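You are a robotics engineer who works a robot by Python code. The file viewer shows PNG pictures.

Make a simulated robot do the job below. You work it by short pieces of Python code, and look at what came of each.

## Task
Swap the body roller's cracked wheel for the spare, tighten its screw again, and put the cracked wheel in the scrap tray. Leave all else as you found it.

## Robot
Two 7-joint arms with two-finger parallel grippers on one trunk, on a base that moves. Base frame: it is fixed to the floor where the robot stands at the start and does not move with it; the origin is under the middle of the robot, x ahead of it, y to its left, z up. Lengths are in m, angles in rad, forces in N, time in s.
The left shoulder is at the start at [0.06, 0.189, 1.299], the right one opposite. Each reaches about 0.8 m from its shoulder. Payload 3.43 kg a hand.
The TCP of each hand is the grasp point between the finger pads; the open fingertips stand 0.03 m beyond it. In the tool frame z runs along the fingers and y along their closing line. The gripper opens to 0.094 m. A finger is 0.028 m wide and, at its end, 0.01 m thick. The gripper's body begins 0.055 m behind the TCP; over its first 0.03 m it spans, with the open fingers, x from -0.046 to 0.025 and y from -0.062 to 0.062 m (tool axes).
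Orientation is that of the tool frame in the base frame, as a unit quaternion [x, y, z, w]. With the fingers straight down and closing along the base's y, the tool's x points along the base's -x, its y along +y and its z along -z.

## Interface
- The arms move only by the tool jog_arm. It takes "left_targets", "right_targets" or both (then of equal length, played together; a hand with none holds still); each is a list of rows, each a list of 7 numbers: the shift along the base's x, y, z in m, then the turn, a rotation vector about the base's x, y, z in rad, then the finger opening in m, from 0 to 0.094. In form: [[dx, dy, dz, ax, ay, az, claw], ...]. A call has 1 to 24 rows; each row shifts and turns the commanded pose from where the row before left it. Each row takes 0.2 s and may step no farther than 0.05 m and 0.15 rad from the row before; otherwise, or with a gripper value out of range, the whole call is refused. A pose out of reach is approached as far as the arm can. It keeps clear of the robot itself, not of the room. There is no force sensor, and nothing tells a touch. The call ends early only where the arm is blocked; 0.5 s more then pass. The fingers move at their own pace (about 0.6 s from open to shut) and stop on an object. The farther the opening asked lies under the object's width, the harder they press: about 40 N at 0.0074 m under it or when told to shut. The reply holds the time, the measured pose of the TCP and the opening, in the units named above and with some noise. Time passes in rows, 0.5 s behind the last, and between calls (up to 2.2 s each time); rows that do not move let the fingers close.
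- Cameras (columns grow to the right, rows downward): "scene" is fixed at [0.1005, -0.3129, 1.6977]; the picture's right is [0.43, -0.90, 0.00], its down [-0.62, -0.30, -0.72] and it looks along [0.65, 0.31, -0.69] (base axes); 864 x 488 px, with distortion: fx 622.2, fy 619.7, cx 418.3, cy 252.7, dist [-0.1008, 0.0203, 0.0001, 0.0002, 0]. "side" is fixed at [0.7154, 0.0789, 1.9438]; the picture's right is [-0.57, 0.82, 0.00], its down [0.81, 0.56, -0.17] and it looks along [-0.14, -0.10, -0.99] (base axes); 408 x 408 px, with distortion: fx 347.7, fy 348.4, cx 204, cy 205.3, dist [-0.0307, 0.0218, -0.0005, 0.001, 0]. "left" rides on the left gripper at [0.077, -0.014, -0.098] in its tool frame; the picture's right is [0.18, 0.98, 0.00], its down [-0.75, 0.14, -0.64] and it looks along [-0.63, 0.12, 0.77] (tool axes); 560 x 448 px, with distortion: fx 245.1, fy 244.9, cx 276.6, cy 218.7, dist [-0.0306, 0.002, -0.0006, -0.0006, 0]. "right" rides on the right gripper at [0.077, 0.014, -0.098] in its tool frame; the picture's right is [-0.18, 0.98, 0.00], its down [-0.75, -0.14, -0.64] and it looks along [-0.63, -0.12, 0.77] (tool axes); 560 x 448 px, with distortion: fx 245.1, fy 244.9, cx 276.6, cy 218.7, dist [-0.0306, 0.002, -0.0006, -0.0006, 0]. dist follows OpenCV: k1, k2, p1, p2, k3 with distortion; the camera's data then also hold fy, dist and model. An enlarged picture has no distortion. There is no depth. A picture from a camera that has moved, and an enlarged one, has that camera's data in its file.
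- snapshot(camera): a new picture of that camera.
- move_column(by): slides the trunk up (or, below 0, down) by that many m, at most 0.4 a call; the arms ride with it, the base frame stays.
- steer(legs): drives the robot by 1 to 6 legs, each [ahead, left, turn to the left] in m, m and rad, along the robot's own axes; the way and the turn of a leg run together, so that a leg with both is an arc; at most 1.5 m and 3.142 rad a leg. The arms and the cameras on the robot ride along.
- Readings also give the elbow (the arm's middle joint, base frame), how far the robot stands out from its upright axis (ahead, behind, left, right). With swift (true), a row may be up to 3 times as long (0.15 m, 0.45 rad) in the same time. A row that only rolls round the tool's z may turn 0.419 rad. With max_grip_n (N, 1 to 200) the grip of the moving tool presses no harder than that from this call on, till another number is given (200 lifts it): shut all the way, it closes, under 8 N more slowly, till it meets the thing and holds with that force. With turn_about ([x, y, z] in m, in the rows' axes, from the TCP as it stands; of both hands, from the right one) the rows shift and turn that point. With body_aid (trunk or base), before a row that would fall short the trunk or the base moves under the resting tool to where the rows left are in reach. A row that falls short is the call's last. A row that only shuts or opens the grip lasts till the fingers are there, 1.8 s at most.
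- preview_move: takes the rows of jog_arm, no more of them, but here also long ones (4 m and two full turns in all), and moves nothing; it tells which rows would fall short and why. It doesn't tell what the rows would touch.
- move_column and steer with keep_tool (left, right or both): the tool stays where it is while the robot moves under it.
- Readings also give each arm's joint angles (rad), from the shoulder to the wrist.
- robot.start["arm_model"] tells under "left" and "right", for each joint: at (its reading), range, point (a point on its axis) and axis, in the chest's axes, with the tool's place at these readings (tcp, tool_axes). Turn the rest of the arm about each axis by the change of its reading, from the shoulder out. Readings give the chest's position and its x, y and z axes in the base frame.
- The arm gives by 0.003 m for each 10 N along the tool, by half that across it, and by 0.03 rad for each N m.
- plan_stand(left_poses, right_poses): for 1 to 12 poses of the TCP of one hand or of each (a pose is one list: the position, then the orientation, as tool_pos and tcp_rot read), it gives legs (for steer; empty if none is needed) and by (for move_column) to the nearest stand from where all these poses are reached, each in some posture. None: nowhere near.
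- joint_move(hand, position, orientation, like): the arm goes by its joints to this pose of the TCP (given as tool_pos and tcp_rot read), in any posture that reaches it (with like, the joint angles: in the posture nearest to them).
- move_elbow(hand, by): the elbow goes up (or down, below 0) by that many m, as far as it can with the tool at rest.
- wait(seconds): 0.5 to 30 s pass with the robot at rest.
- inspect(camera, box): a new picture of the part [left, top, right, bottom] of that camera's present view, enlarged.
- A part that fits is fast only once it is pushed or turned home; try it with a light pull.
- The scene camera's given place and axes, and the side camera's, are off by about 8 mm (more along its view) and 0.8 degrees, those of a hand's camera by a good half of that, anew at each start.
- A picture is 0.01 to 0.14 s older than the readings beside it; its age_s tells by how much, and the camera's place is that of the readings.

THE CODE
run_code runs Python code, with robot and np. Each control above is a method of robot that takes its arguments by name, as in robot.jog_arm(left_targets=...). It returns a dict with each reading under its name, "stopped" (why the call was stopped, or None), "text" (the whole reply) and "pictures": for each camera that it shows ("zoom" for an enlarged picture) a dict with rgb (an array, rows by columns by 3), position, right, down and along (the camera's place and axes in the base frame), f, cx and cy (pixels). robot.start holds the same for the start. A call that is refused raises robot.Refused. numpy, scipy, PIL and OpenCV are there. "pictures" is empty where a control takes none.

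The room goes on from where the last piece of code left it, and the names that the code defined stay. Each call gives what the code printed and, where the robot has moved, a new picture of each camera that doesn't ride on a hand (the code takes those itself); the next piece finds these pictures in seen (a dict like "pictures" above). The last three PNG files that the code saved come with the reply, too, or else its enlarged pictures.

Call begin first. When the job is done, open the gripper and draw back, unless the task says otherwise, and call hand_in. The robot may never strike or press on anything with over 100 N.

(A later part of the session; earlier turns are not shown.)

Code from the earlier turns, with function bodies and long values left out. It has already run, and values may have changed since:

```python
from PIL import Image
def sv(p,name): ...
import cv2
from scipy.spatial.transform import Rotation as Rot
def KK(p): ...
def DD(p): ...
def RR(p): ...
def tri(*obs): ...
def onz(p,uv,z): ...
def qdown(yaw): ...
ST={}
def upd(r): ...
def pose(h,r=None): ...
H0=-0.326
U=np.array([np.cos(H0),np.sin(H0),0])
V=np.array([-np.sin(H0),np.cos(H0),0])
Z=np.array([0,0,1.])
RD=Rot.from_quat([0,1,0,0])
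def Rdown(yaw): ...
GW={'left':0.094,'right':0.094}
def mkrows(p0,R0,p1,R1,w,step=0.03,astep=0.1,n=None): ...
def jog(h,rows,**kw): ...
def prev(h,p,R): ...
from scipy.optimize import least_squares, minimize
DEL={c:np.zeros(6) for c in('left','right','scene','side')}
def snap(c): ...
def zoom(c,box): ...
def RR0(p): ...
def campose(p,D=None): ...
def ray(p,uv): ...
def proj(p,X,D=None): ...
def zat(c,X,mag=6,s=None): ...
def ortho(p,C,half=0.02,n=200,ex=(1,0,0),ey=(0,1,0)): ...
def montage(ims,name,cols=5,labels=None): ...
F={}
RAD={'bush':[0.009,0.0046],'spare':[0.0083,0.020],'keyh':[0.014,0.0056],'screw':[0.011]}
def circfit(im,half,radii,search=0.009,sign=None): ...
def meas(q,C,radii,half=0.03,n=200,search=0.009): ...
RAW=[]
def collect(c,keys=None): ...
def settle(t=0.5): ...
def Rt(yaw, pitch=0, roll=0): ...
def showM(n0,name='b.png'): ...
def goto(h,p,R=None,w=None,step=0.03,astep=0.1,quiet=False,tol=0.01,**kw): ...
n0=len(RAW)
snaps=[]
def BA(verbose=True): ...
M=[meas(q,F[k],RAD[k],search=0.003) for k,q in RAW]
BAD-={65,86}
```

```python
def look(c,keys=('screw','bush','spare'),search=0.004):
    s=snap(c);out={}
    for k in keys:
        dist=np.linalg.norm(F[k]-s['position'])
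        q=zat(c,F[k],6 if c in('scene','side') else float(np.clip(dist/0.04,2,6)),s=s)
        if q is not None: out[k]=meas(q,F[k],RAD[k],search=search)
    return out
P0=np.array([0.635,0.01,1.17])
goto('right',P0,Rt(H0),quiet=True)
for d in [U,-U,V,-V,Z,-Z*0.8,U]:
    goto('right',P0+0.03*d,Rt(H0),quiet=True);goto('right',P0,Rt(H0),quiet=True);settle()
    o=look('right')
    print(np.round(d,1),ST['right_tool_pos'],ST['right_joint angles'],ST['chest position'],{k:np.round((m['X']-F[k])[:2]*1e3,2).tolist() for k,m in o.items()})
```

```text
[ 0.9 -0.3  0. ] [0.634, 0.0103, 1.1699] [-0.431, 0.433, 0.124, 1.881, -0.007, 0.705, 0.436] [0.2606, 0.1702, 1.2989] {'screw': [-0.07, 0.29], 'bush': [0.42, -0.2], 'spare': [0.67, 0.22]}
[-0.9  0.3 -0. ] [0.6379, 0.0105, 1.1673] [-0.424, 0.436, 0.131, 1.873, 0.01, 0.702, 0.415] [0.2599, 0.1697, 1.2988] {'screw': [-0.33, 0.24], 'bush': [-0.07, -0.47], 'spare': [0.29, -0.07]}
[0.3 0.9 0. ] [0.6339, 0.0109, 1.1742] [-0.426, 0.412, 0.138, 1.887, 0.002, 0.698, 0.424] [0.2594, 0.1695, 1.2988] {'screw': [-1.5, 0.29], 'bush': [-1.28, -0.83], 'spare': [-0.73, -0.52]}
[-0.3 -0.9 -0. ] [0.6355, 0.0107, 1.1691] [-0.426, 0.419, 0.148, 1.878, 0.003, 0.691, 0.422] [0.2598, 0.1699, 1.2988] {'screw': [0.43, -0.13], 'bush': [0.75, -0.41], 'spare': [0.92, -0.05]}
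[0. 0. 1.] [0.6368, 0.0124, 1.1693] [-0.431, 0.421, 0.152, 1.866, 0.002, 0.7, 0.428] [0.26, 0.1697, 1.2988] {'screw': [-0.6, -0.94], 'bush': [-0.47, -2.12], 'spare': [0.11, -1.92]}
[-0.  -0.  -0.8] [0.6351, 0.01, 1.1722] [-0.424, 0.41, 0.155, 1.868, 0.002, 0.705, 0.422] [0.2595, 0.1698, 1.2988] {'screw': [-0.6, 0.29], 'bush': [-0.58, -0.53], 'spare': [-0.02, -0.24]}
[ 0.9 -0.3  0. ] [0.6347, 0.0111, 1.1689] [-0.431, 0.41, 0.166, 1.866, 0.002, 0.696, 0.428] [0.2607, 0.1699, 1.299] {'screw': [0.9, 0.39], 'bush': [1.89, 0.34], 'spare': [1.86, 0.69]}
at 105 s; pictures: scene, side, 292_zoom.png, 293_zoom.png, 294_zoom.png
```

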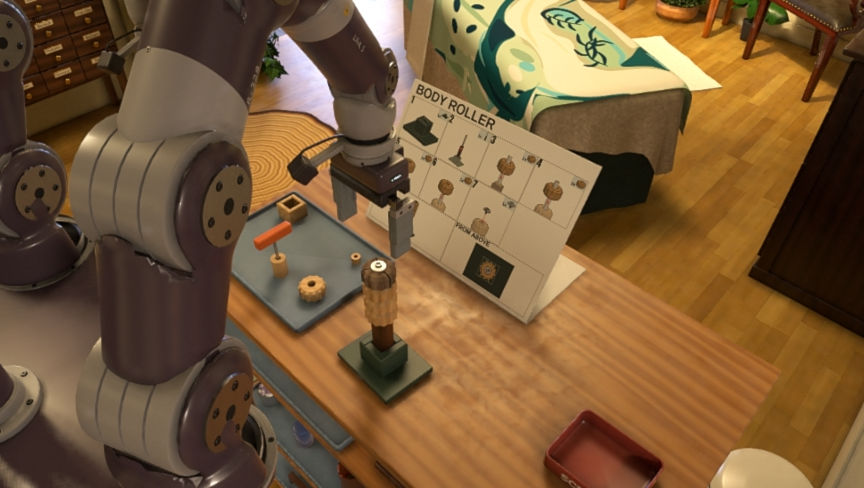

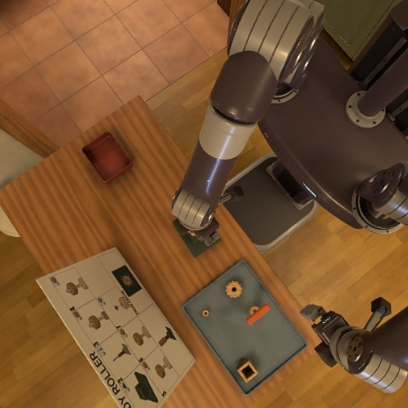

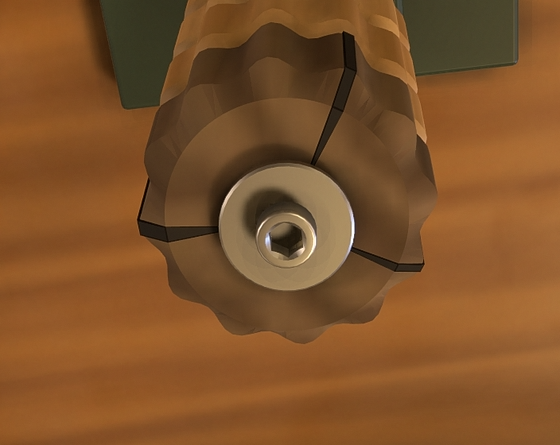

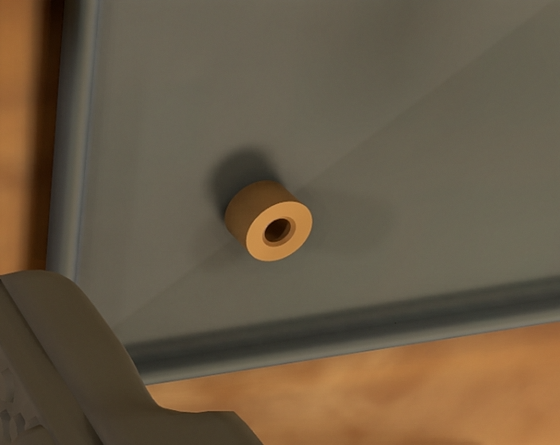

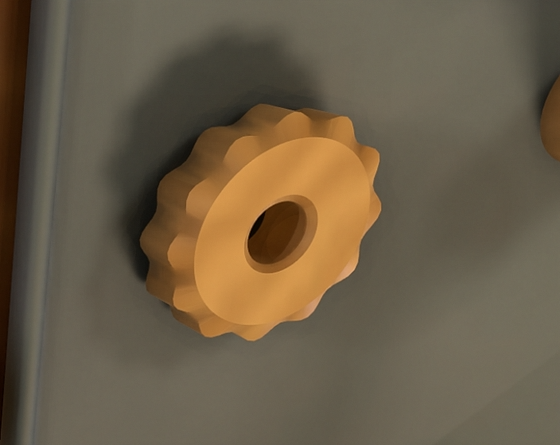

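```python
def shift(h,d,rv=(0,0,0),w=None,n=None,step=0.03,astep=0.1,**kw):
    d=np.array(d,float);rv=np.array(rv,float)
    if n is None:n=int(max(1,np.ceil(np.linalg.norm(d)/step-1e-9),np.ceil(np.linalg.norm(rv)/astep-1e-9)))
    return jog(h,[[*map(float,d/n),*map(float,rv/n),float(GW[h] if w is None else w)]]*n,**kw)
ref=snap('right')
def fixedview(m):
    q=dict(m['p']);q['position']=ref['position'];q['_R']=RR0(ref);return q
def rep(lbl):
    o=look('right',search=0.005)
    print(lbl,ST['right_tool_pos'],'noise',np.round((o['screw']['X']-F['screw'])[:2]*1e3,2),'true',{k:np.round(-(onz(fixedview(m),m['uv'],F[k][2])-F[k])[:2]*1e3,2).tolist() for k,m in o.items()})
rep('start')
for d in [U,-U,V,-V,Z,-Z*0.8,U]:
    shift('right',0.03*d);shift('right',-0.03*d);settle();rep(np.round(d,1))
for i in range(4):
    shift('right',[0.0005,0,0]);settle();rep('+0.5x')
for i in range(4):
    shift('right',[-0.0005,0,0]);settle();rep('-0.5x')
for i in range(3):
    shift('right',[0,0.0005,0]);settle();rep('+0.5y')
for i in range(3):
    shift('right',[0,-0.0005,0]);settle();rep('-0.5y')
for i in range(3):
    shift('right',[0,0,0]);settle();rep('0')
sv(ref,'a.png')
```

```text
start [0.6347, 0.0111, 1.1689] noise [0.9  0.39] true {'screw': [-0.9, -0.39], 'bush': [-1.88, -0.34], 'spare': [-1.88, -0.69]}
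[ 0.9 -0.3  0. ] [0.6354, 0.01, 1.1678] noise [-0.02 -0.21] true {'screw': [0.29, -1.66], 'bush': [-0.88, -2.03], 'spare': [-0.74, -2.33]}
[-0.9  0.3 -0. ] [0.6367, 0.0107, 1.1683] noise [-0.02 -0.28] true {'screw': [0.4, -1.3], 'bush': [-1.1, -1.66], 'spare': [-0.83, -1.98]}
[0.3 0.9 0. ] [0.6349, 0.0106, 1.1681] noise [ 0.39 -0.41] true {'screw': [-1.42, -1.26], 'bush': [-2.86, -1.79], 'spare': [-2.55, -2.28]}
[-0.3 -0.9 -0. ] [0.6354, 0.0106, 1.1693] noise [-0.13  0.18] true {'screw': [-0.37, -0.38], 'bush': [-1.46, -0.2], 'spare': [-1.55, -0.43]}
[0. 0. 1.] [0.6375, 0.0114, 1.1685] noise [0.5  0.62] true {'screw': [0.68, -0.43], 'bush': [-0.77, -0.68], 'spare': [-0.52, -1.05]}
[-0.  -0.  -0.8] [0.6358, 0.0128, 1.1697] noise [ 0.42 -0.1 ] true {'screw': [0.05, -0.85], 'bush': [-0.78, -0.54], 'spare': [-0.98, -0.82]}
[ 0.9 -0.3  0. ] [0.6343, 0.013, 1.1686] noise [ 0.24 -0.56] true {'screw': [-1.8, 0.81], 'bush': [-2.92, 0.54], 'spare': [-2.75, 0.11]}
+0.5x [0.6356, 0.0135, 1.1686] noise [-0.73 -0.57] true {'screw': [-0.08, 0.58], 'bush': [-1.42, 0.23], 'spare': [-1.18, -0.15]}
+0.5x [0.6355, 0.0138, 1.1681] noise [-0.82 -0.52] true {'screw': [0.32, 0.58], 'bush': [-0.92, 0.38], 'spare': [-0.8, 0.03]}
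+0.5x [0.6361, 0.0139, 1.1683] noise [-0.35 -0.82] true {'screw': [0.88, 0.53], 'bush': [-0.26, 0.39], 'spare': [-0.16, 0.08]}
+0.5x [0.6376, 0.0131, 1.1678] noise [-1.19  0.01] true {'screw': [1.49, -0.12], 'bush': [0.1, -0.65], 'spare': [0.35, -1.0]}
-0.5x [0.6364, 0.0138, 1.1675] noise [0.57 0.04] true {'screw': [0.82, 0.28], 'bush': [-0.54, -0.1], 'spare': [-0.28, -0.51]}
-0.5x [0.6359, 0.0134, 1.1677] noise [ 0.57 -0.  ] true {'screw': [0.4, -0.13], 'bush': [-0.83, -0.47], 'spare': [-0.65, -0.83]}
-0.5x [0.6356, 0.0112, 1.1684] noise [ 0.58 -1.08] true {'screw': [0.01, -0.61], 'bush': [-1.24, -0.78], 'spare': [-1.1, -1.09]}
-0.5x [0.6355, 0.0112, 1.1684] noise [ 0.59 -1.08] true {'screw': [0.02, -0.62], 'bush': [-1.27, -0.76], 'spare': [-1.09, -1.08]}
+0.5y [0.6356, 0.0127, 1.1678] noise [0.56 0.  ] true {'screw': [-0.29, 0.57], 'bush': [-1.72, -0.11], 'spare': [-1.34, -0.5]}
+0.5y [0.6356, 0.0128, 1.1678] noise [ 0.5 -0. ] true {'screw': [-0.23, 0.57], 'bush': [-1.66, -0.09], 'spare': [-1.3, -0.51]}
+0.5y [0.635, 0.0134, 1.1686] noise [-0.3   0.21] true {'screw': [-0.46, 1.03], 'bush': [-1.71, 0.7], 'spare': [-1.66, 0.32]}
-0.5y [0.6349, 0.0135, 1.1686] noise [-0.31  0.19] true {'screw': [-0.52, 1.05], 'bush': [-1.75, 0.7], 'spare': [-1.7, 0.32]}
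-0.5y [0.6354, 0.0116, 1.1686] noise [-0.07  1.2 ] true {'screw': [-0.47, -0.3], 'bush': [-1.73, -0.48], 'spare': [-1.5, -0.9]}
-0.5y [0.6354, 0.0115, 1.1686] noise [-0.08  1.15] true {'screw': [-0.46, -0.34], 'bush': [-1.73, -0.53], 'spare': [-1.51, -0.97]}
0 [0.6354, 0.0115, 1.1686] noise [-0.07  1.16] true {'screw': [-0.47, -0.35], 'bush': [-1.73, -0.52], 'spare': [-1.52, -0.97]}
0 [0.6354, 0.0115, 1.1686] noise [-0.08  1.16] true {'screw': [-0.46, -0.35], 'bush': [-1.71, -0.51], 'spare': [-1.49, -0.94]}
0 [0.6354, 0.0115, 1.1686] noise [-0.1   1.14] true {'screw': [-0.44, -0.33], 'bush': [-1.71, -0.52], 'spare': [-1.5, -0.96]}
at 135 s; pictures: scene, side, a.png
```

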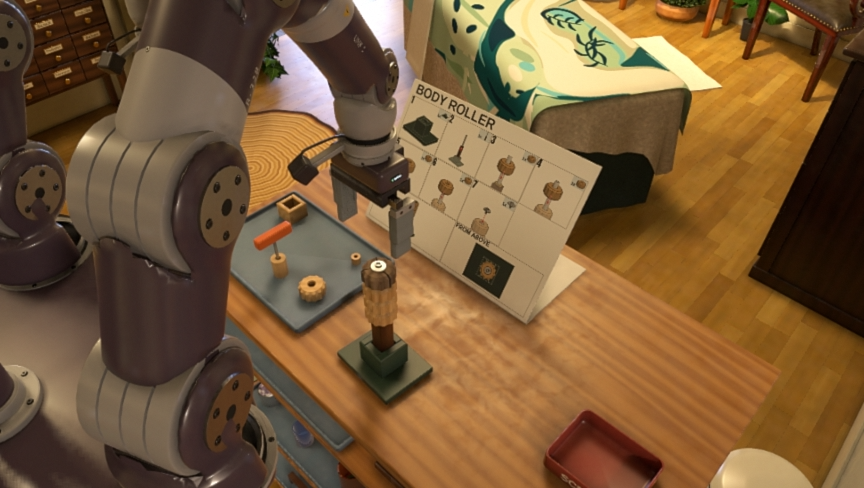

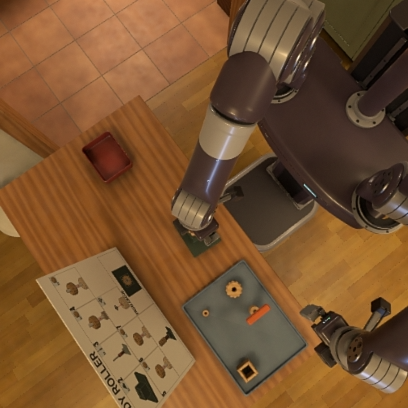

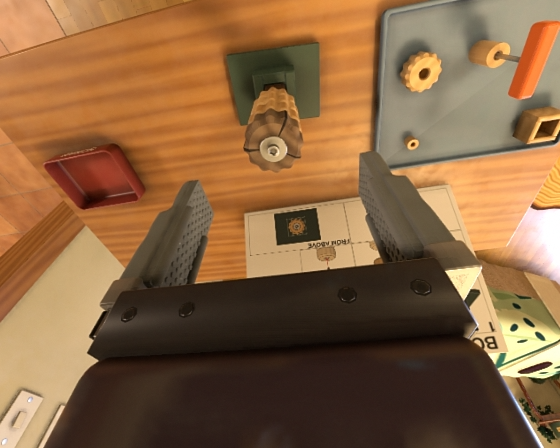

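```python
KC=F['keyh']+[0,0,0.04]
qs=[zat('scene',KC,5),zat('side',KC+[0,0,0.02],6),zat('right',KC,4)]
def grid(q,name=None,step=50):
    im=q['rgb'].copy()
    for x in range(0,im.shape[1],step):
        cv2.line(im,(x,0),(x,5),(0,255,255),1);cv2.putText(im,str(x),(x+2,14),0,0.33,(0,255,255),1)
    for y in range(step,im.shape[0],step):
        cv2.line(im,(0,y),(5,y),(0,255,255),1);cv2.putText(im,str(y),(6,y+4),0,0.33,(0,255,255),1)
    if name: Image.fromarray(im).save(name)
    return im
def drawpts(im,q,X,col=(0,255,0),r=1):
    for u in np.atleast_2d(proj(q,X)): cv2.circle(im,(int(round(u[0]*16)),int(round(u[1]*16))),int(r*16),col,-1,cv2.LINE_AA,4)
    return im
for q,nm in zip(qs,'abc'):
    im=grid(q); drawpts(im,q,F['keyh']+np.outer(np.arange(-5,11)*0.01,Z)); Image.fromarray(im).save(nm+'.png')
```

```text
at 135 s; pictures: a.png, b.png, c.png
```

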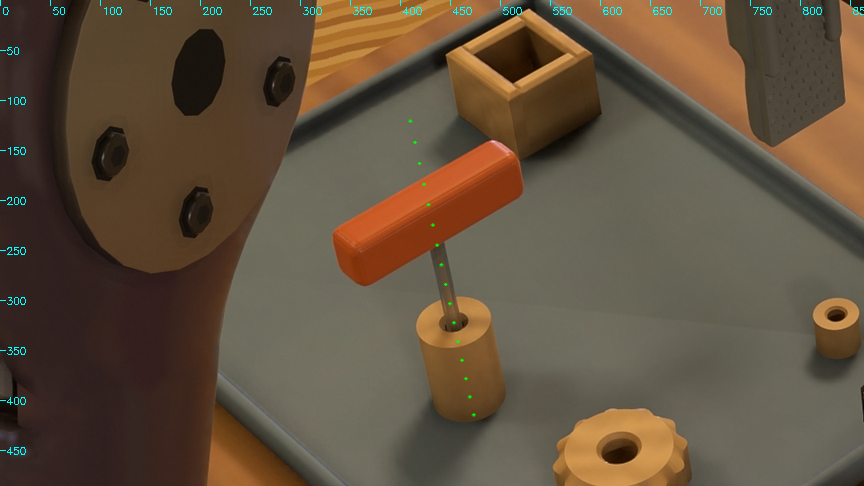

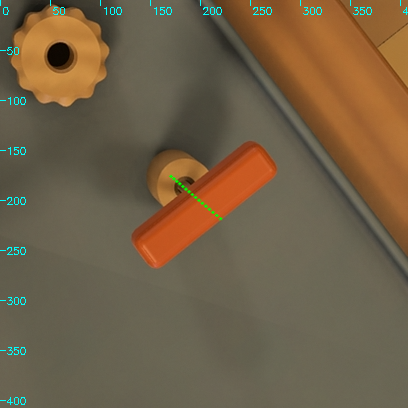

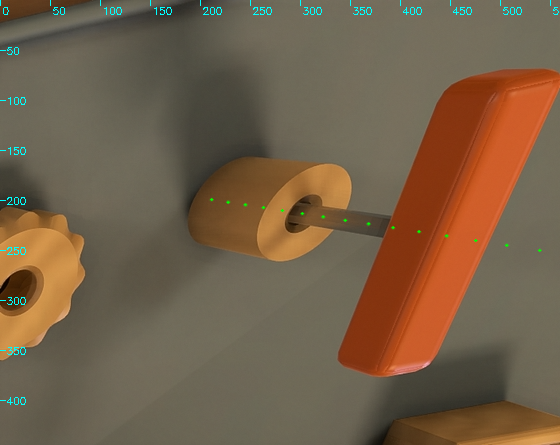

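```python
goto('left',[0.72,0.29,1.07],Rdown(H0));settle()
qs.append(zat('left',F['keyh']+[0,0,0.06],3))
def orange(q,seed):
    a=cv2.GaussianBlur(q['rgb'].astype(np.float32),(0,0),0.7)
    m=((a[...,1]/(a[...,0]+1)<0.56)&(a[...,0]-a[...,1]>55)).astype(np.uint8)
    m=cv2.morphologyEx(m,cv2.MORPH_OPEN,np.ones((3,3),np.uint8))
    n,lab=cv2.connectedComponents(m);u=np.round(proj(q,seed)).astype(int)
    m=(lab==lab[u[1],u[0]]).astype(np.uint8)
    c=max(cv2.findContours(m,cv2.RETR_EXTERNAL,cv2.CHAIN_APPROX_NONE)[0],key=len)[:,0].astype(float)
    H_,W_=m.shape
    ok=(c[:,0]>1)&(c[:,1]>1)&(c[:,0]<W_-2)&(c[:,1]<H_-2)
    return c[ok][::4]
from scipy.spatial import ConvexHull
sph=np.array([[np.cos(a)*np.cos(b),np.sin(a)*np.cos(b),np.sin(b)] for a in np.linspace(0,np.pi/2,5) for b in np.linspace(0,np.pi/2,5)])
SG=np.array([[i,j,k] for i in(-1,1) for j in(-1,1) for k in(-1,1)])
def boxpts(c,R,dims,r):
    P=(np.array(dims)/2-r+r*sph)[None]*SG[:,None]
    return c+R.apply(P.reshape(-1,3))
def hullres(q,P,c):
    h=ConvexHull(proj(q,P));return (c@h.equations[:,:2].T+h.equations[:,2]).max(1)
cs=[orange(q,F['keyh']+[0,0,0.06]) for q in qs]
def f(x):
    P=boxpts(x[:3],Rot.from_euler('xyz',x[3:6]),x[6:9],x[9])
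    return np.concatenate([(hullres(q,P,c)+0.5)/q['f']*np.linalg.norm(x[:3]-q['position'])*1e3 for q,c in zip(qs,cs)])
s=least_squares(f,[*(F['keyh']+[0,0,0.06]),0,0,H0,0.08,0.02,0.025,0.003],x_scale=[.001]*3+[.02]*3+[.001]*4,loss='soft_l1',f_scale=0.3)
print(s.x,np.sqrt((s.fun**2).mean()));KEY0=s.x.copy()
ims=[]
for q,c in zip(qs,cs):
    im=q['rgb'].copy()
    for u in c: cv2.circle(im,(int(u[0]),int(u[1])),1,(0,255,0),-1)
    P=proj(q,boxpts(s.x[:3],Rot.from_euler('xyz',s.x[3:6]),s.x[6:9],s.x[9]));h=ConvexHull(P)
    cv2.polylines(im,[np.round(P[h.vertices]*16).astype(np.int32)],True,(0,200,255),1,cv2.LINE_AA,4);ims.append(im[:,:600])
montage(ims,'a.png',2)
```

```text
left at [0.7183 0.2889 1.0695] err mm [-1.7 -1.1 -0.5] rot err [-0.0003 -0.002  -0.0013] w 0.0943 q [0.209, 0.627, 0.108, 2.093, 0.002, 0.312, -0.211]
[ 0.7323  0.2826  0.9541 -0.0042 -0.004  -0.3314  0.0741  0.0177  0.0211
  0.0046] 0.4003353419668646
at 138 s; pictures: scene, side, a.png
```

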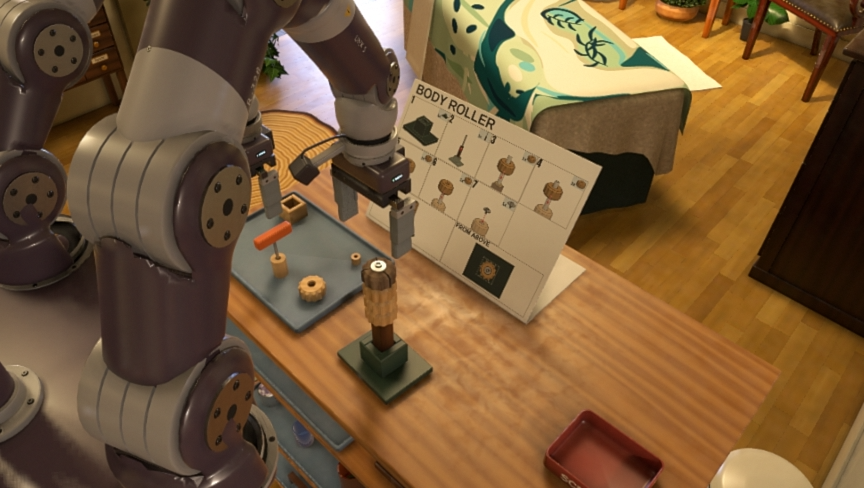

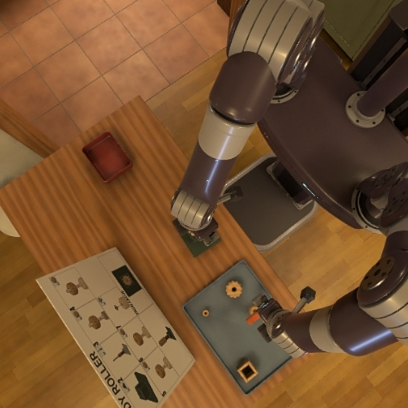

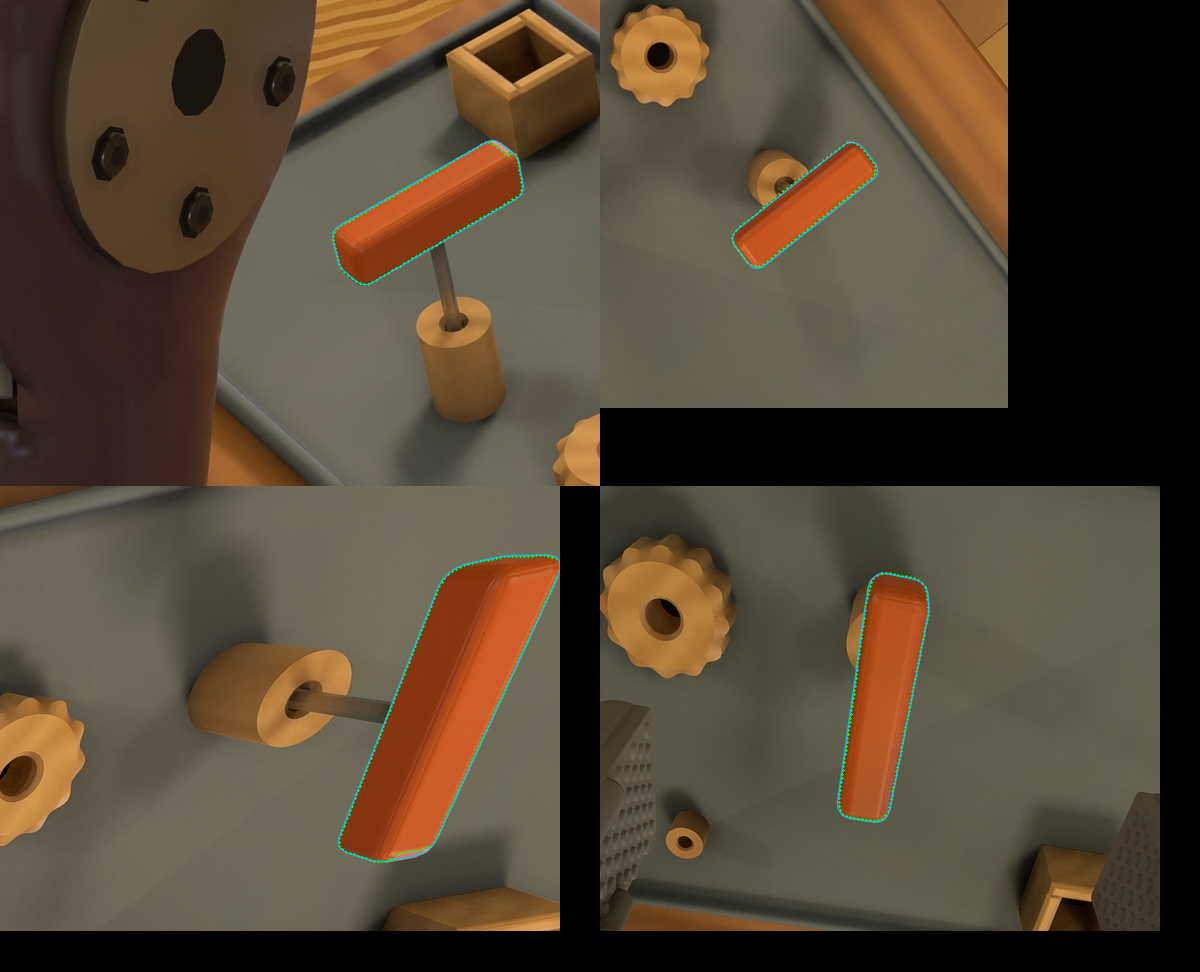

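```python
idx=[57,61,65,72,84,85,86,90,93,49,3,5]
C=F['screw']+[0,0,0.006]
ims=[]
for i in idx:
    q=RAW[i][1]; off=onz(q,M[i]['uv'],F['screw'][2])-F['screw']
    im=ortho(q,C+off,0.008,256).copy();cv2.drawMarker(im,(128,128),(0,255,0),0,10,1);ims.append(im)
montage(ims,'a.png',4,idx)
q=zat('right',F['screw'],6);grid(q,'b.png')
q=zat('scene',F['screw']-[0,0,0.12],2.4);im=grid(q)
drawpts(im,q,F['screw']-np.outer(np.arange(0,25)*0.01,Z));Image.fromarray(im).save('c.png');QROL=q
```

```text
at 138 s; pictures: a.png, b.png, c.png
```

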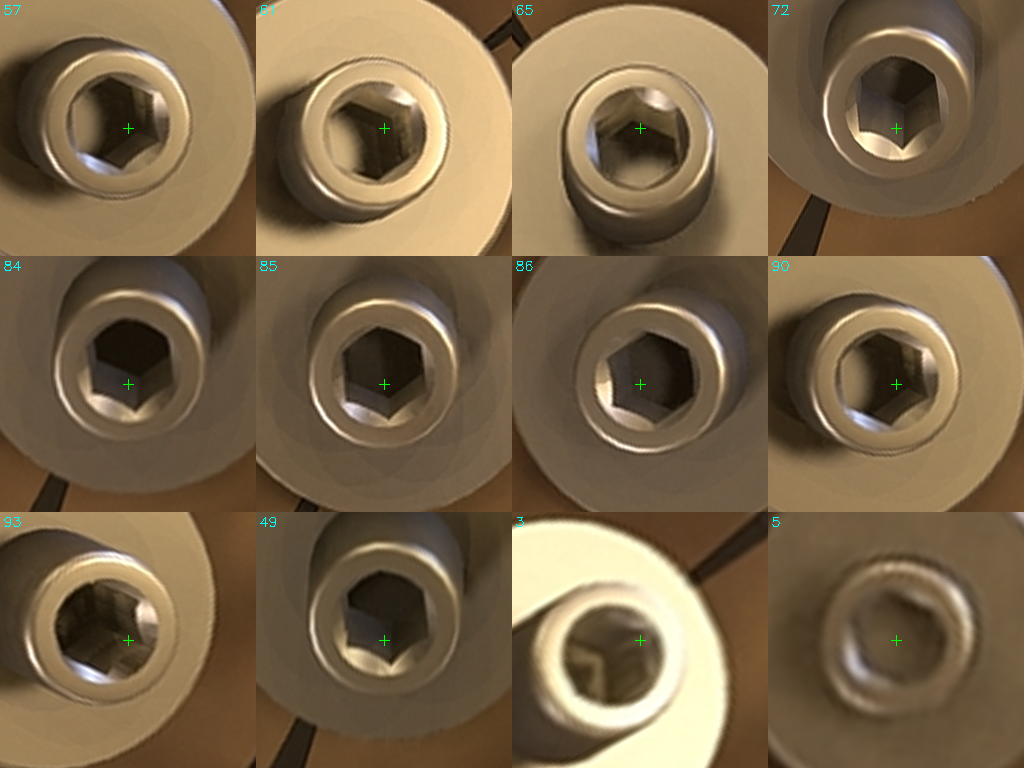

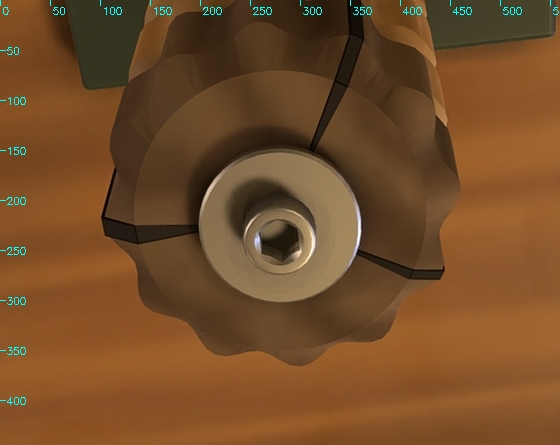

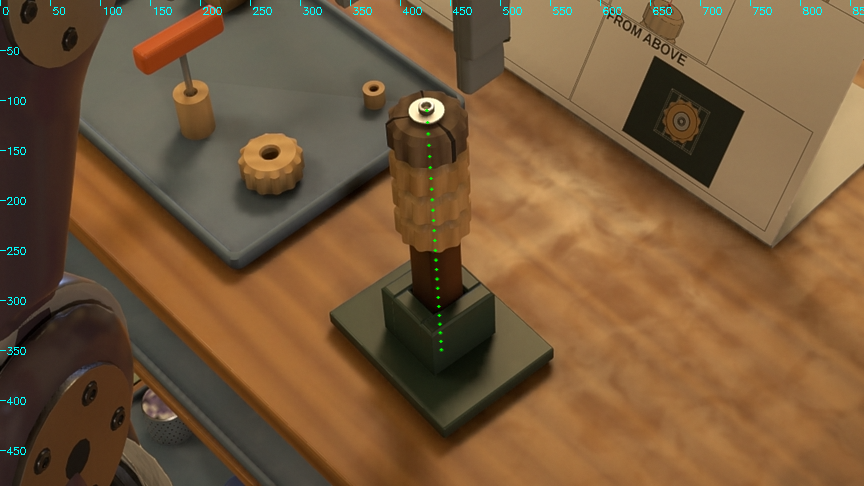

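```python
goto('right',[0.60,-0.17,1.17],Rt(H0))
YK=KEY0[5]+np.pi/2
goto('left',[KEY0[0],KEY0[1],1.03],Rdown(YK));settle()
def intool(h,X):
    p,R=pose(h);return R.inv().apply(np.array(X)-p)
def fromtool(h,x):
    p,R=pose(h);return p+R.apply(x)
def yawof(h):
    R=(pose(h)[1]*RD.inv()).as_matrix();return np.arctan2(R[1,0],R[0,0])
def tiltof(h):
    return pose(h)[1].apply([0,0,1])[:2]
def keyfit(c='left',x0=None,mag=2,name='a.png'):
    x0=KEY0 if x0 is None else x0
    q=zat(c,x0[:3],mag);cc=orange(q,x0[:3])
    def f(x):
        P=boxpts(np.array([x[0],x[1],x0[2]]),Rot.from_euler('xyz',[0,0,x[2]]),KEY0[6:9],KEY0[9])
        return (hullres(q,P,cc)+0.5)/q['f']*np.linalg.norm(x0[:3]-q['position'])*1e3
    s=least_squares(f,[x0[0],x0[1],x0[5]],x_scale=[.001,.001,.02],loss='cauchy',f_scale=0.3)
    im=q['rgb'].copy();P=proj(q,boxpts(np.array([s.x[0],s.x[1],x0[2]]),Rot.from_euler('xyz',[0,0,s.x[2]]),KEY0[6:9],KEY0[9]));h=ConvexHull(P)
    cv2.polylines(im,[np.round(P[h.vertices]*16).astype(np.int32)],True,(0,200,255),1,cv2.LINE_AA,4)
    Image.fromarray(im).save(name)
    X=np.array([s.x[0],s.x[1],x0[2]])
    print('key',X,'yaw',s.x[2],'med res',np.median(np.abs(s.fun)),'minus tcp mm',(X-pose('left')[0])*1e3,'dyaw',s.x[2]+np.pi/2-yawof('left'))
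    return X,s.x[2]
keyfit()
```

```text
right at [ 0.5999 -0.1696  1.1686] err mm [-0.1  0.4 -1.4] rot err [-0.0003 -0.002   0.0006] w 0.0938 q [0.063, 0.351, 0.229, 1.873, 0.003, 0.686, -0.068]
left at [0.7323 0.2834 1.0284] err mm [-0.0007  0.7836 -1.6   ] rot err [ 0.0033  0.0023 -0.0013] w 0.0943 q [0.195, 0.742, 0.162, 1.969, -0.01, 0.269, 1.379]
key [0.7321 0.2834 0.9541] yaw -0.32594447656231773 med res 0.12902979099723416 minus tcp mm [ -0.1538  -0.3802 -74.1304] dyaw 0.0066827841227399265
at 145 s; pictures: scene, side, a.png
```

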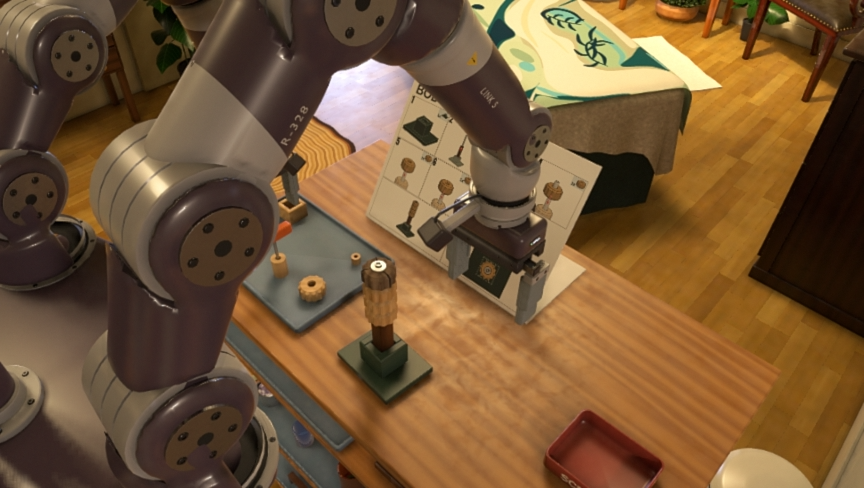

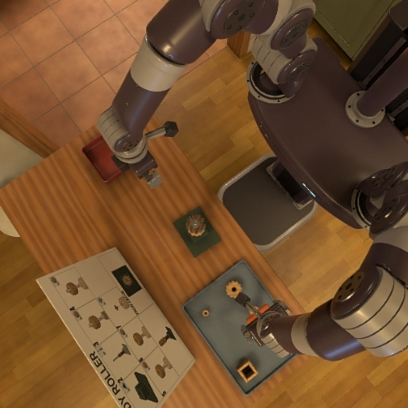

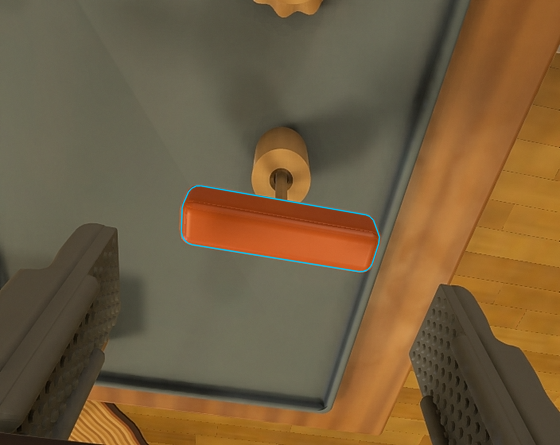

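```python
r=upd(robot.move_column(by=-0.045));settle();print(pose('left')[0],tiltof('left'),ST['left_joint angles'])
keyfit(mag=1.6)
r=upd(robot.move_column(by=-(pose('left')[0][2]-0.954)));settle();print(pose('left')[0],tiltof('left'),ST['left_joint angles'])
keyfit(mag=1.6,name='b.png')
```

```text
[0.7339 0.2825 0.9849] [-0.0023  0.0033] [0.197, 0.75, 0.162, 1.967, -0.01, 0.265, 1.377]
key [0.7327 0.2839 0.9541] yaw -0.32574344335615796 med res 0.19149265954867475 minus tcp mm [ -1.2099   1.4181 -30.8304] dyaw 0.006883817328899866
[0.7328 0.2844 0.9537] [-0.0023  0.0033] [0.197, 0.757, 0.148, 1.976, -0.012, 0.262, 1.379]
key [0.7317 0.2844 0.9541] yaw -0.3271017794773906 med res 0.17445086708294946 minus tcp mm [-1.073   0.0353  0.3696] dyaw 0.005525481207667271
at 148 s; pictures: scene, side, a.png, b.png
```

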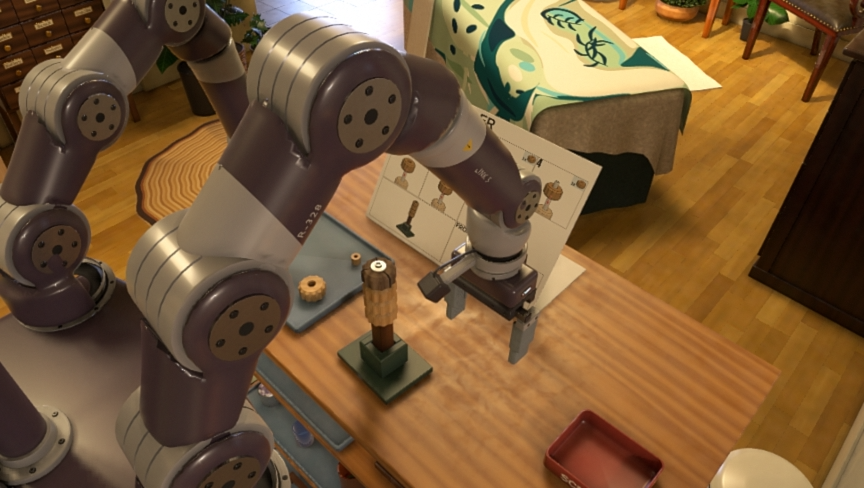

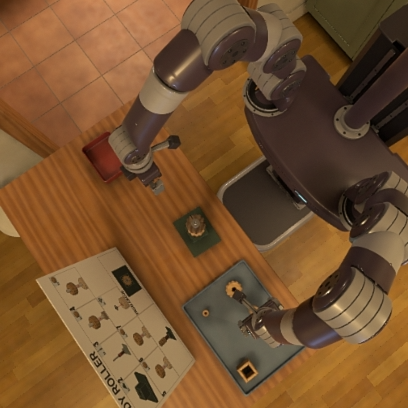

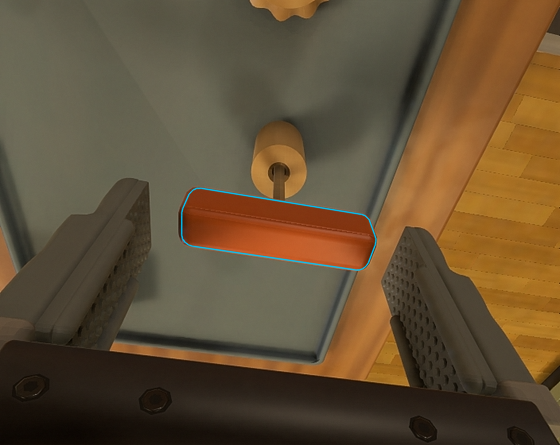

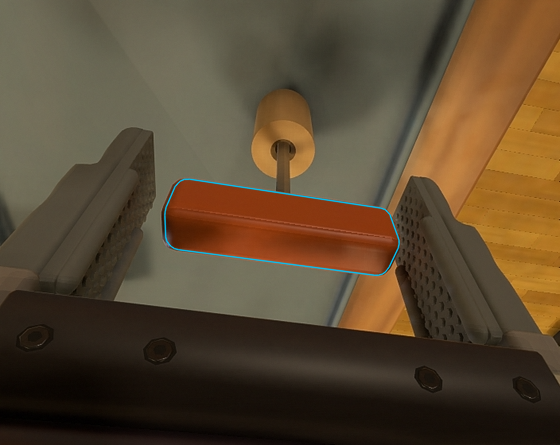

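```python
shift('left',[-0.0007,0.0002,0],[0,0,0.005]);
shift('left',[0,0,0],w=0.080);shift('left',[0,0,0],w=0.073);r=shift('left',[0,0,0],w=0.05);settle()
print(ST['left_gripper_width'],pose('left')[0])
KEYGRASP=pose('left')
keyfit(mag=1.6,name='a.png')
upd(robot.move_column(by=0.076));settle()
print(ST['left_gripper_width'],pose('left')[0],ST['trunk travel left (down, up)'])
q=zat('left',fromtool('left',[0,0,0.07]),4);im=grid(q);drawpts(im,q,fromtool('left',np.outer(np.arange(0,13)*0.01,Z)));Image.fromarray(im).save('b.png')
q=zat('right',fromtool('left',[0,0,0.07]),4)
print(q is None)
sv(snap('left'),'c.png')
```

```text
0.0778 [0.732  0.2833 0.9526]
key [0.7324 0.2844 0.9541] yaw -0.32870640465270357 med res 0.25952900498091197 minus tcp mm [0.414  1.1332 1.4696] dyaw -0.006094654926918741
0.0778 [0.7324 0.2825 1.0283] [-0.871, 0.119]
True
at 154 s; pictures: scene, side, a.png, b.png, c.png
```

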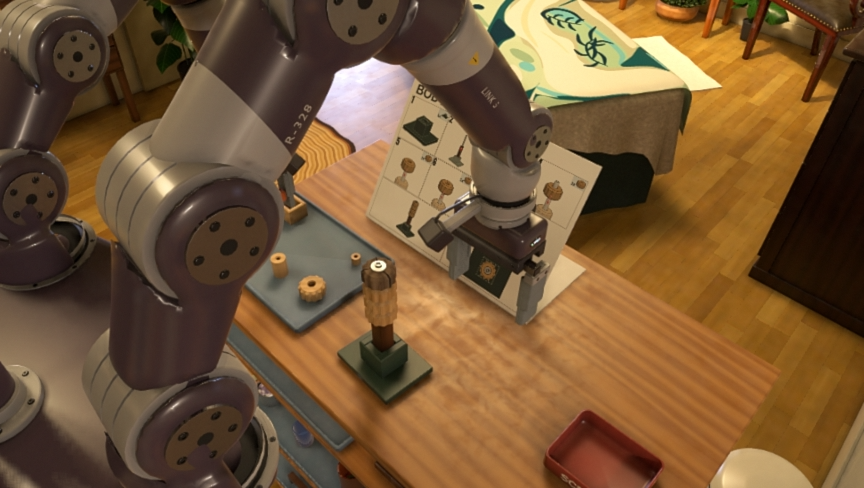

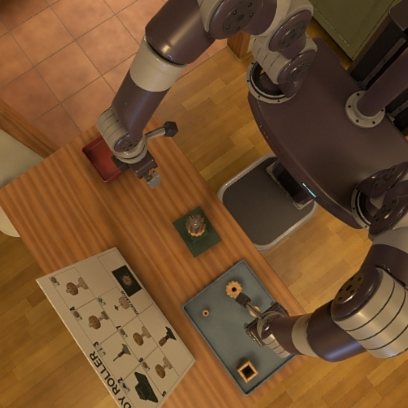

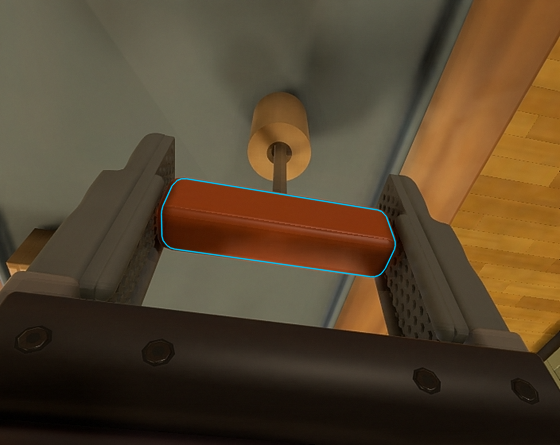

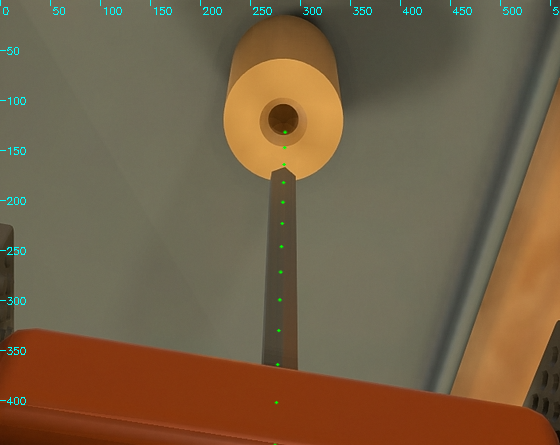

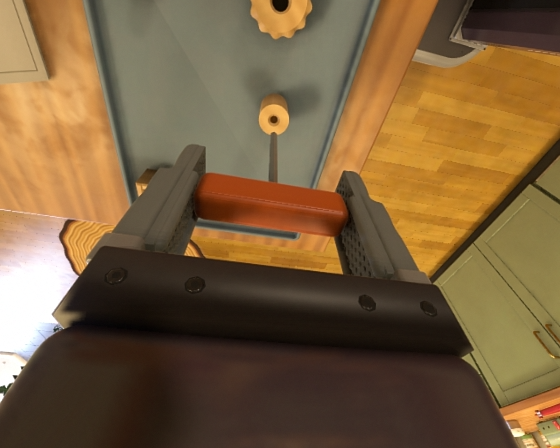

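```python
goto('left',[0.72,0.26,1.215],Rdown(YK))
HEAD=F['screw']+[0,0,0.0048]
goto('left',[HEAD[0],HEAD[1],1.21],Rdown(YK));settle()
TIP=np.array([0,0,0.091])
def two(name1='a.png',name2='b.png',magl=6):
    T=fromtool('left',TIP)
    q1=zat('left',(T+HEAD)/2,magl);q2=zat('scene',(T+HEAD)/2,6)
    for q,nm in((q1,name1),(q2,name2)):
        im=grid(q);drawpts(im,q,T);drawpts(im,q,HEAD,(255,0,0));Image.fromarray(im).save(nm)
    return q1,q2
q1,q2=two()
```

```text
left at [0.7183 0.26   1.2171] err mm [-1.7  0.   2.1] rot err [-0.0028  0.0005 -0.0013] w 0.0778 q [0.131, 0.34, -0.038, 2.061, 0.003, 0.778, 1.433]
left at [0.6334 0.007  1.2082] err mm [-0.4538  0.1883 -1.8   ] rot err [0.0044 0.0007 0.0004] w 0.0778 q [-0.571, 0.517, -0.037, 1.792, -0.002, 0.871, 2.138]
at 158 s; pictures: scene, side, a.png, b.png
```

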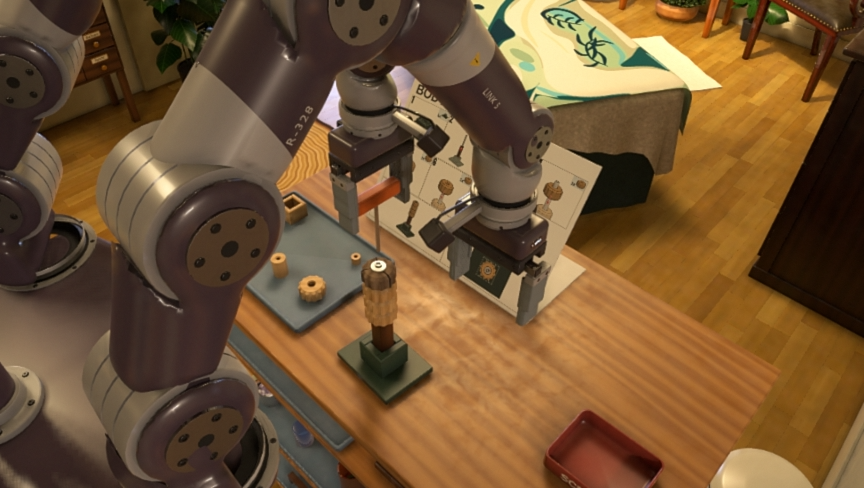

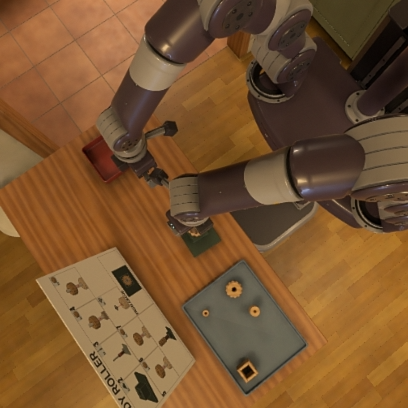

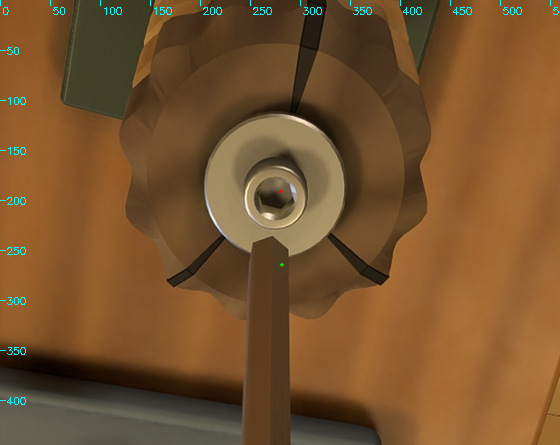

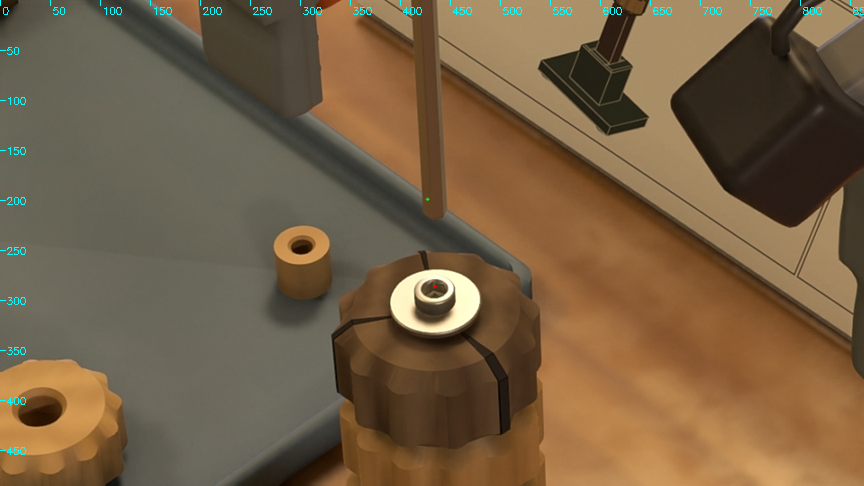

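```python
qold=q_prev=None
goto('right',[0.58,-0.26,1.12],Rt(H0));settle()
q=zat('left',fromtool('left',[0,0,0.07]),4);im=grid(q);drawpts(im,q,fromtool('left',np.outer(np.arange(0,13)*0.01,Z)));Image.fromarray(im).save('a.png')
print(q['f'],q['cx'],q['cy'],intool('left',q['position']),pose('left')[1].inv().apply(q['along']),ST['left_gripper_width'])
q=zat('left',fromtool('left',[0,0,0.0]),1.6);sv(q,'b.png')
q=zat('scene',fromtool('left',[0,0,0.04]),3);im=grid(q);drawpts(im,q,fromtool('left',np.outer(np.arange(0,13)*0.01,Z)));Image.fromarray(im).save('c.png')
```

```text
right at [ 0.5817 -0.2604  1.1199] err mm [ 1.7 -0.4 -0.1] rot err [-0.0016  0.0023  0.0006] w 0.0938 q [0.288, 0.531, 0.223, 1.777, -0.007, 0.609, -0.283]
962.5 286.0 511.0 [ 0.0757 -0.0149 -0.0989] [-0.6299  0.1164  0.7679] 0.0778
at 161 s; pictures: scene, side, a.png, b.png, c.png
```

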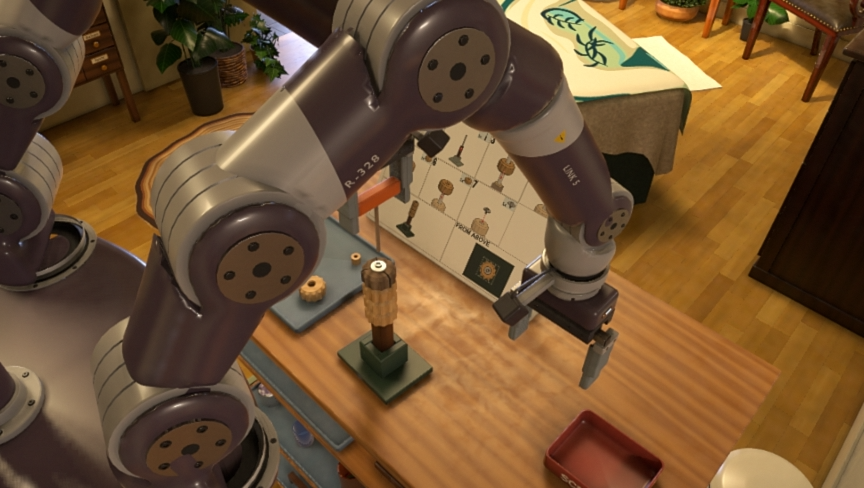

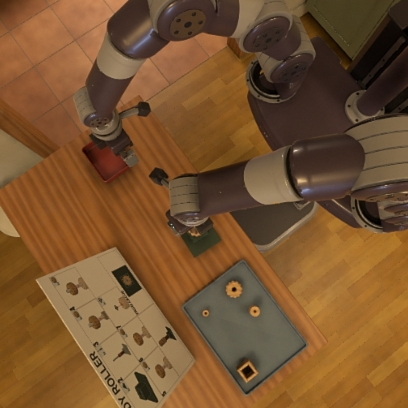

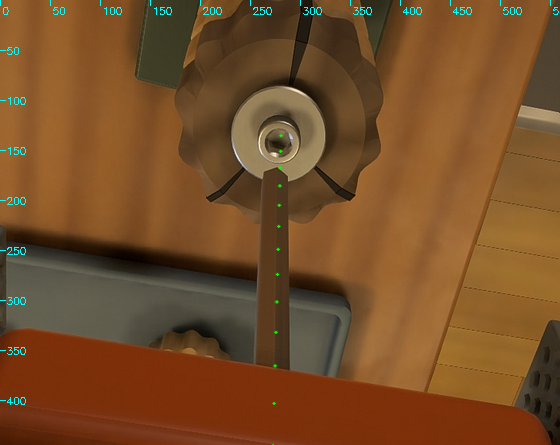

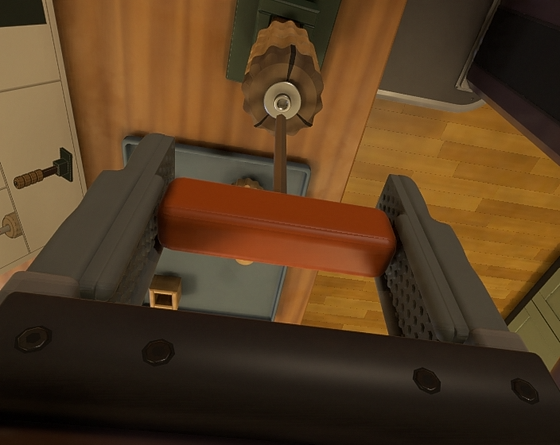

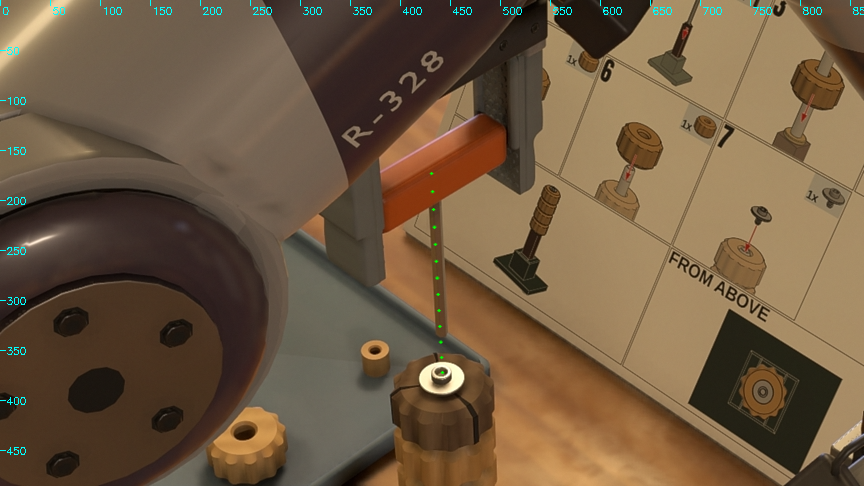

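```python
CT={'left':np.array([0.077,-0.014,-0.098]),'right':np.array([0.077,0.014,-0.098])}
def _orth(M):
    u,s,vt=np.linalg.svd(M);return u@vt
CR={'left':_orth(np.array([[0.1828,0.9831,0],[-0.755,0.1404,-0.6405],[-0.6297,0.1171,0.768]]).T),'right':_orth(np.array([[-0.1828,0.9831,0],[-0.755,-0.1404,-0.6405],[-0.6297,-0.1171,0.768]]).T)}
def tpose(q):
    h=q['cam'];R=RR0(q)@CR[h].T;return np.array(q['position'])-R@CT[h],Rot.from_matrix(R)
def cpose(h): return tpose(snap(h))
def Tw(q,x):
    p,R=tpose(q);return p+R.apply(x)
def Tt(q,X):
    p,R=tpose(q);return R.inv().apply(np.array(X)-p)
def yawR(R):
    R=(R*RD.inv()).as_matrix();return np.arctan2(R[1,0],R[0,0])
TIP=np.array([0,0,0.094])
ROT=[]
def grab():
    s=snap('left');T=Tw(s,TIP)
    d=dict(l=zat('left',(T+HEAD)/2,6,s=s),s=zat('scene',(T+HEAD)/2,6),st=dict(ST));ROT.append(d)
    print(ST['left_joint angles'],tpose(s)[0],round(yawR(tpose(s)[1]),4),intool('left',s['position']),(tpose(s)[1]*pose('left')[1].inv()).as_rotvec())
shift('left',[0,0,-0.012]);settle();grab()
for i in range(6):
    shift('left',[0,0,0],[0,0,-0.8],astep=0.2);settle();grab()
def crop(q,X,half=60,sc=3,pts=None):
    u=proj(q,X);u0=np.round(u).astype(int)
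    A=np.array([[sc,0,-(u0[0]-half)*sc],[0,sc,-(u0[1]-half)*sc]],float)
    im=cv2.warpAffine(q['rgb'],A,(2*half*sc,2*half*sc),flags=cv2.INTER_CUBIC)
    for P,col in (pts or []):
        for v in np.atleast_2d(proj(q,P)):
            v=A@[v[0],v[1],1];cv2.circle(im,(int(v[0]*16),int(v[1]*16)),20,col,-1,cv2.LINE_AA,4)
    return im
def hexpts(q,tip,ph=0,r=0.00289,ax=(0,0,1),L=(0,)):
    a=ph+np.arange(6)*np.pi/3
    return np.vstack([Tw(q,np.array(tip)-l*np.array(ax)+r*np.c_[np.cos(a),np.sin(a),0*a]) for l in L])
montage([crop(d['s'],Tw(d['l'],TIP),55,3,[(hexpts(d['l'],TIP),(0,255,0)),(HEAD,(255,0,0))]) for d in ROT],'a.png',4)
montage([crop(d['l'],Tw(d['l'],TIP+[0,0,0.008]),80,2,[(hexpts(d['l'],TIP),(0,255,0)),(HEAD,(255,0,0))]) for d in ROT],'b.png',4)
```

```text
[-0.569, 0.527, -0.021, 1.803, -0.002, 0.836, 2.136] [0.6351 0.0081 1.198 ] 1.2421 [ 0.0769 -0.0163 -0.0993] [0.0002 0.     0.0023]
[-0.569, 0.515, -0.005, 1.796, -0.007, 0.834, 1.34] [0.6367 0.0081 1.1989] 0.4425 [ 0.0752 -0.0137 -0.0998] [0.0013 0.0001 0.0011]
[-0.569, 0.508, 0.012, 1.785, -0.007, 0.834, 0.543] [0.6354 0.0078 1.1964] -0.3558 [ 0.0773 -0.0134 -0.097 ] [-0.0013 -0.002   0.0021]
[-0.567, 0.499, 0.028, 1.78, 0.002, 0.831, -0.265] [0.6349 0.0074 1.197 ] -1.1557 [ 0.0755 -0.0144 -0.0989] [ 0.0004 -0.0024  0.0037]
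[-0.564, 0.492, 0.044, 1.772, 0.007, 0.831, -1.072] [0.636  0.0084 1.197 ] -1.9569 [ 0.0764 -0.0135 -0.0987] [-0.0003 -0.0003  0.001 ]
[-0.564, 0.487, 0.058, 1.758, 0.007, 0.84, -1.873] [0.6357 0.0079 1.1969] -2.7552 [ 0.0778 -0.0143 -0.0974] [-0.0026  0.0036  0.0022]
[-0.564, 0.482, 0.072, 1.747, 0.002, 0.846, -2.672] [0.6353 0.0098 1.1975] 2.7244 [ 0.0764 -0.015  -0.1003] [-0.0011 -0.0003  0.0019]
at 173 s; pictures: scene, side, a.png, b.png
```

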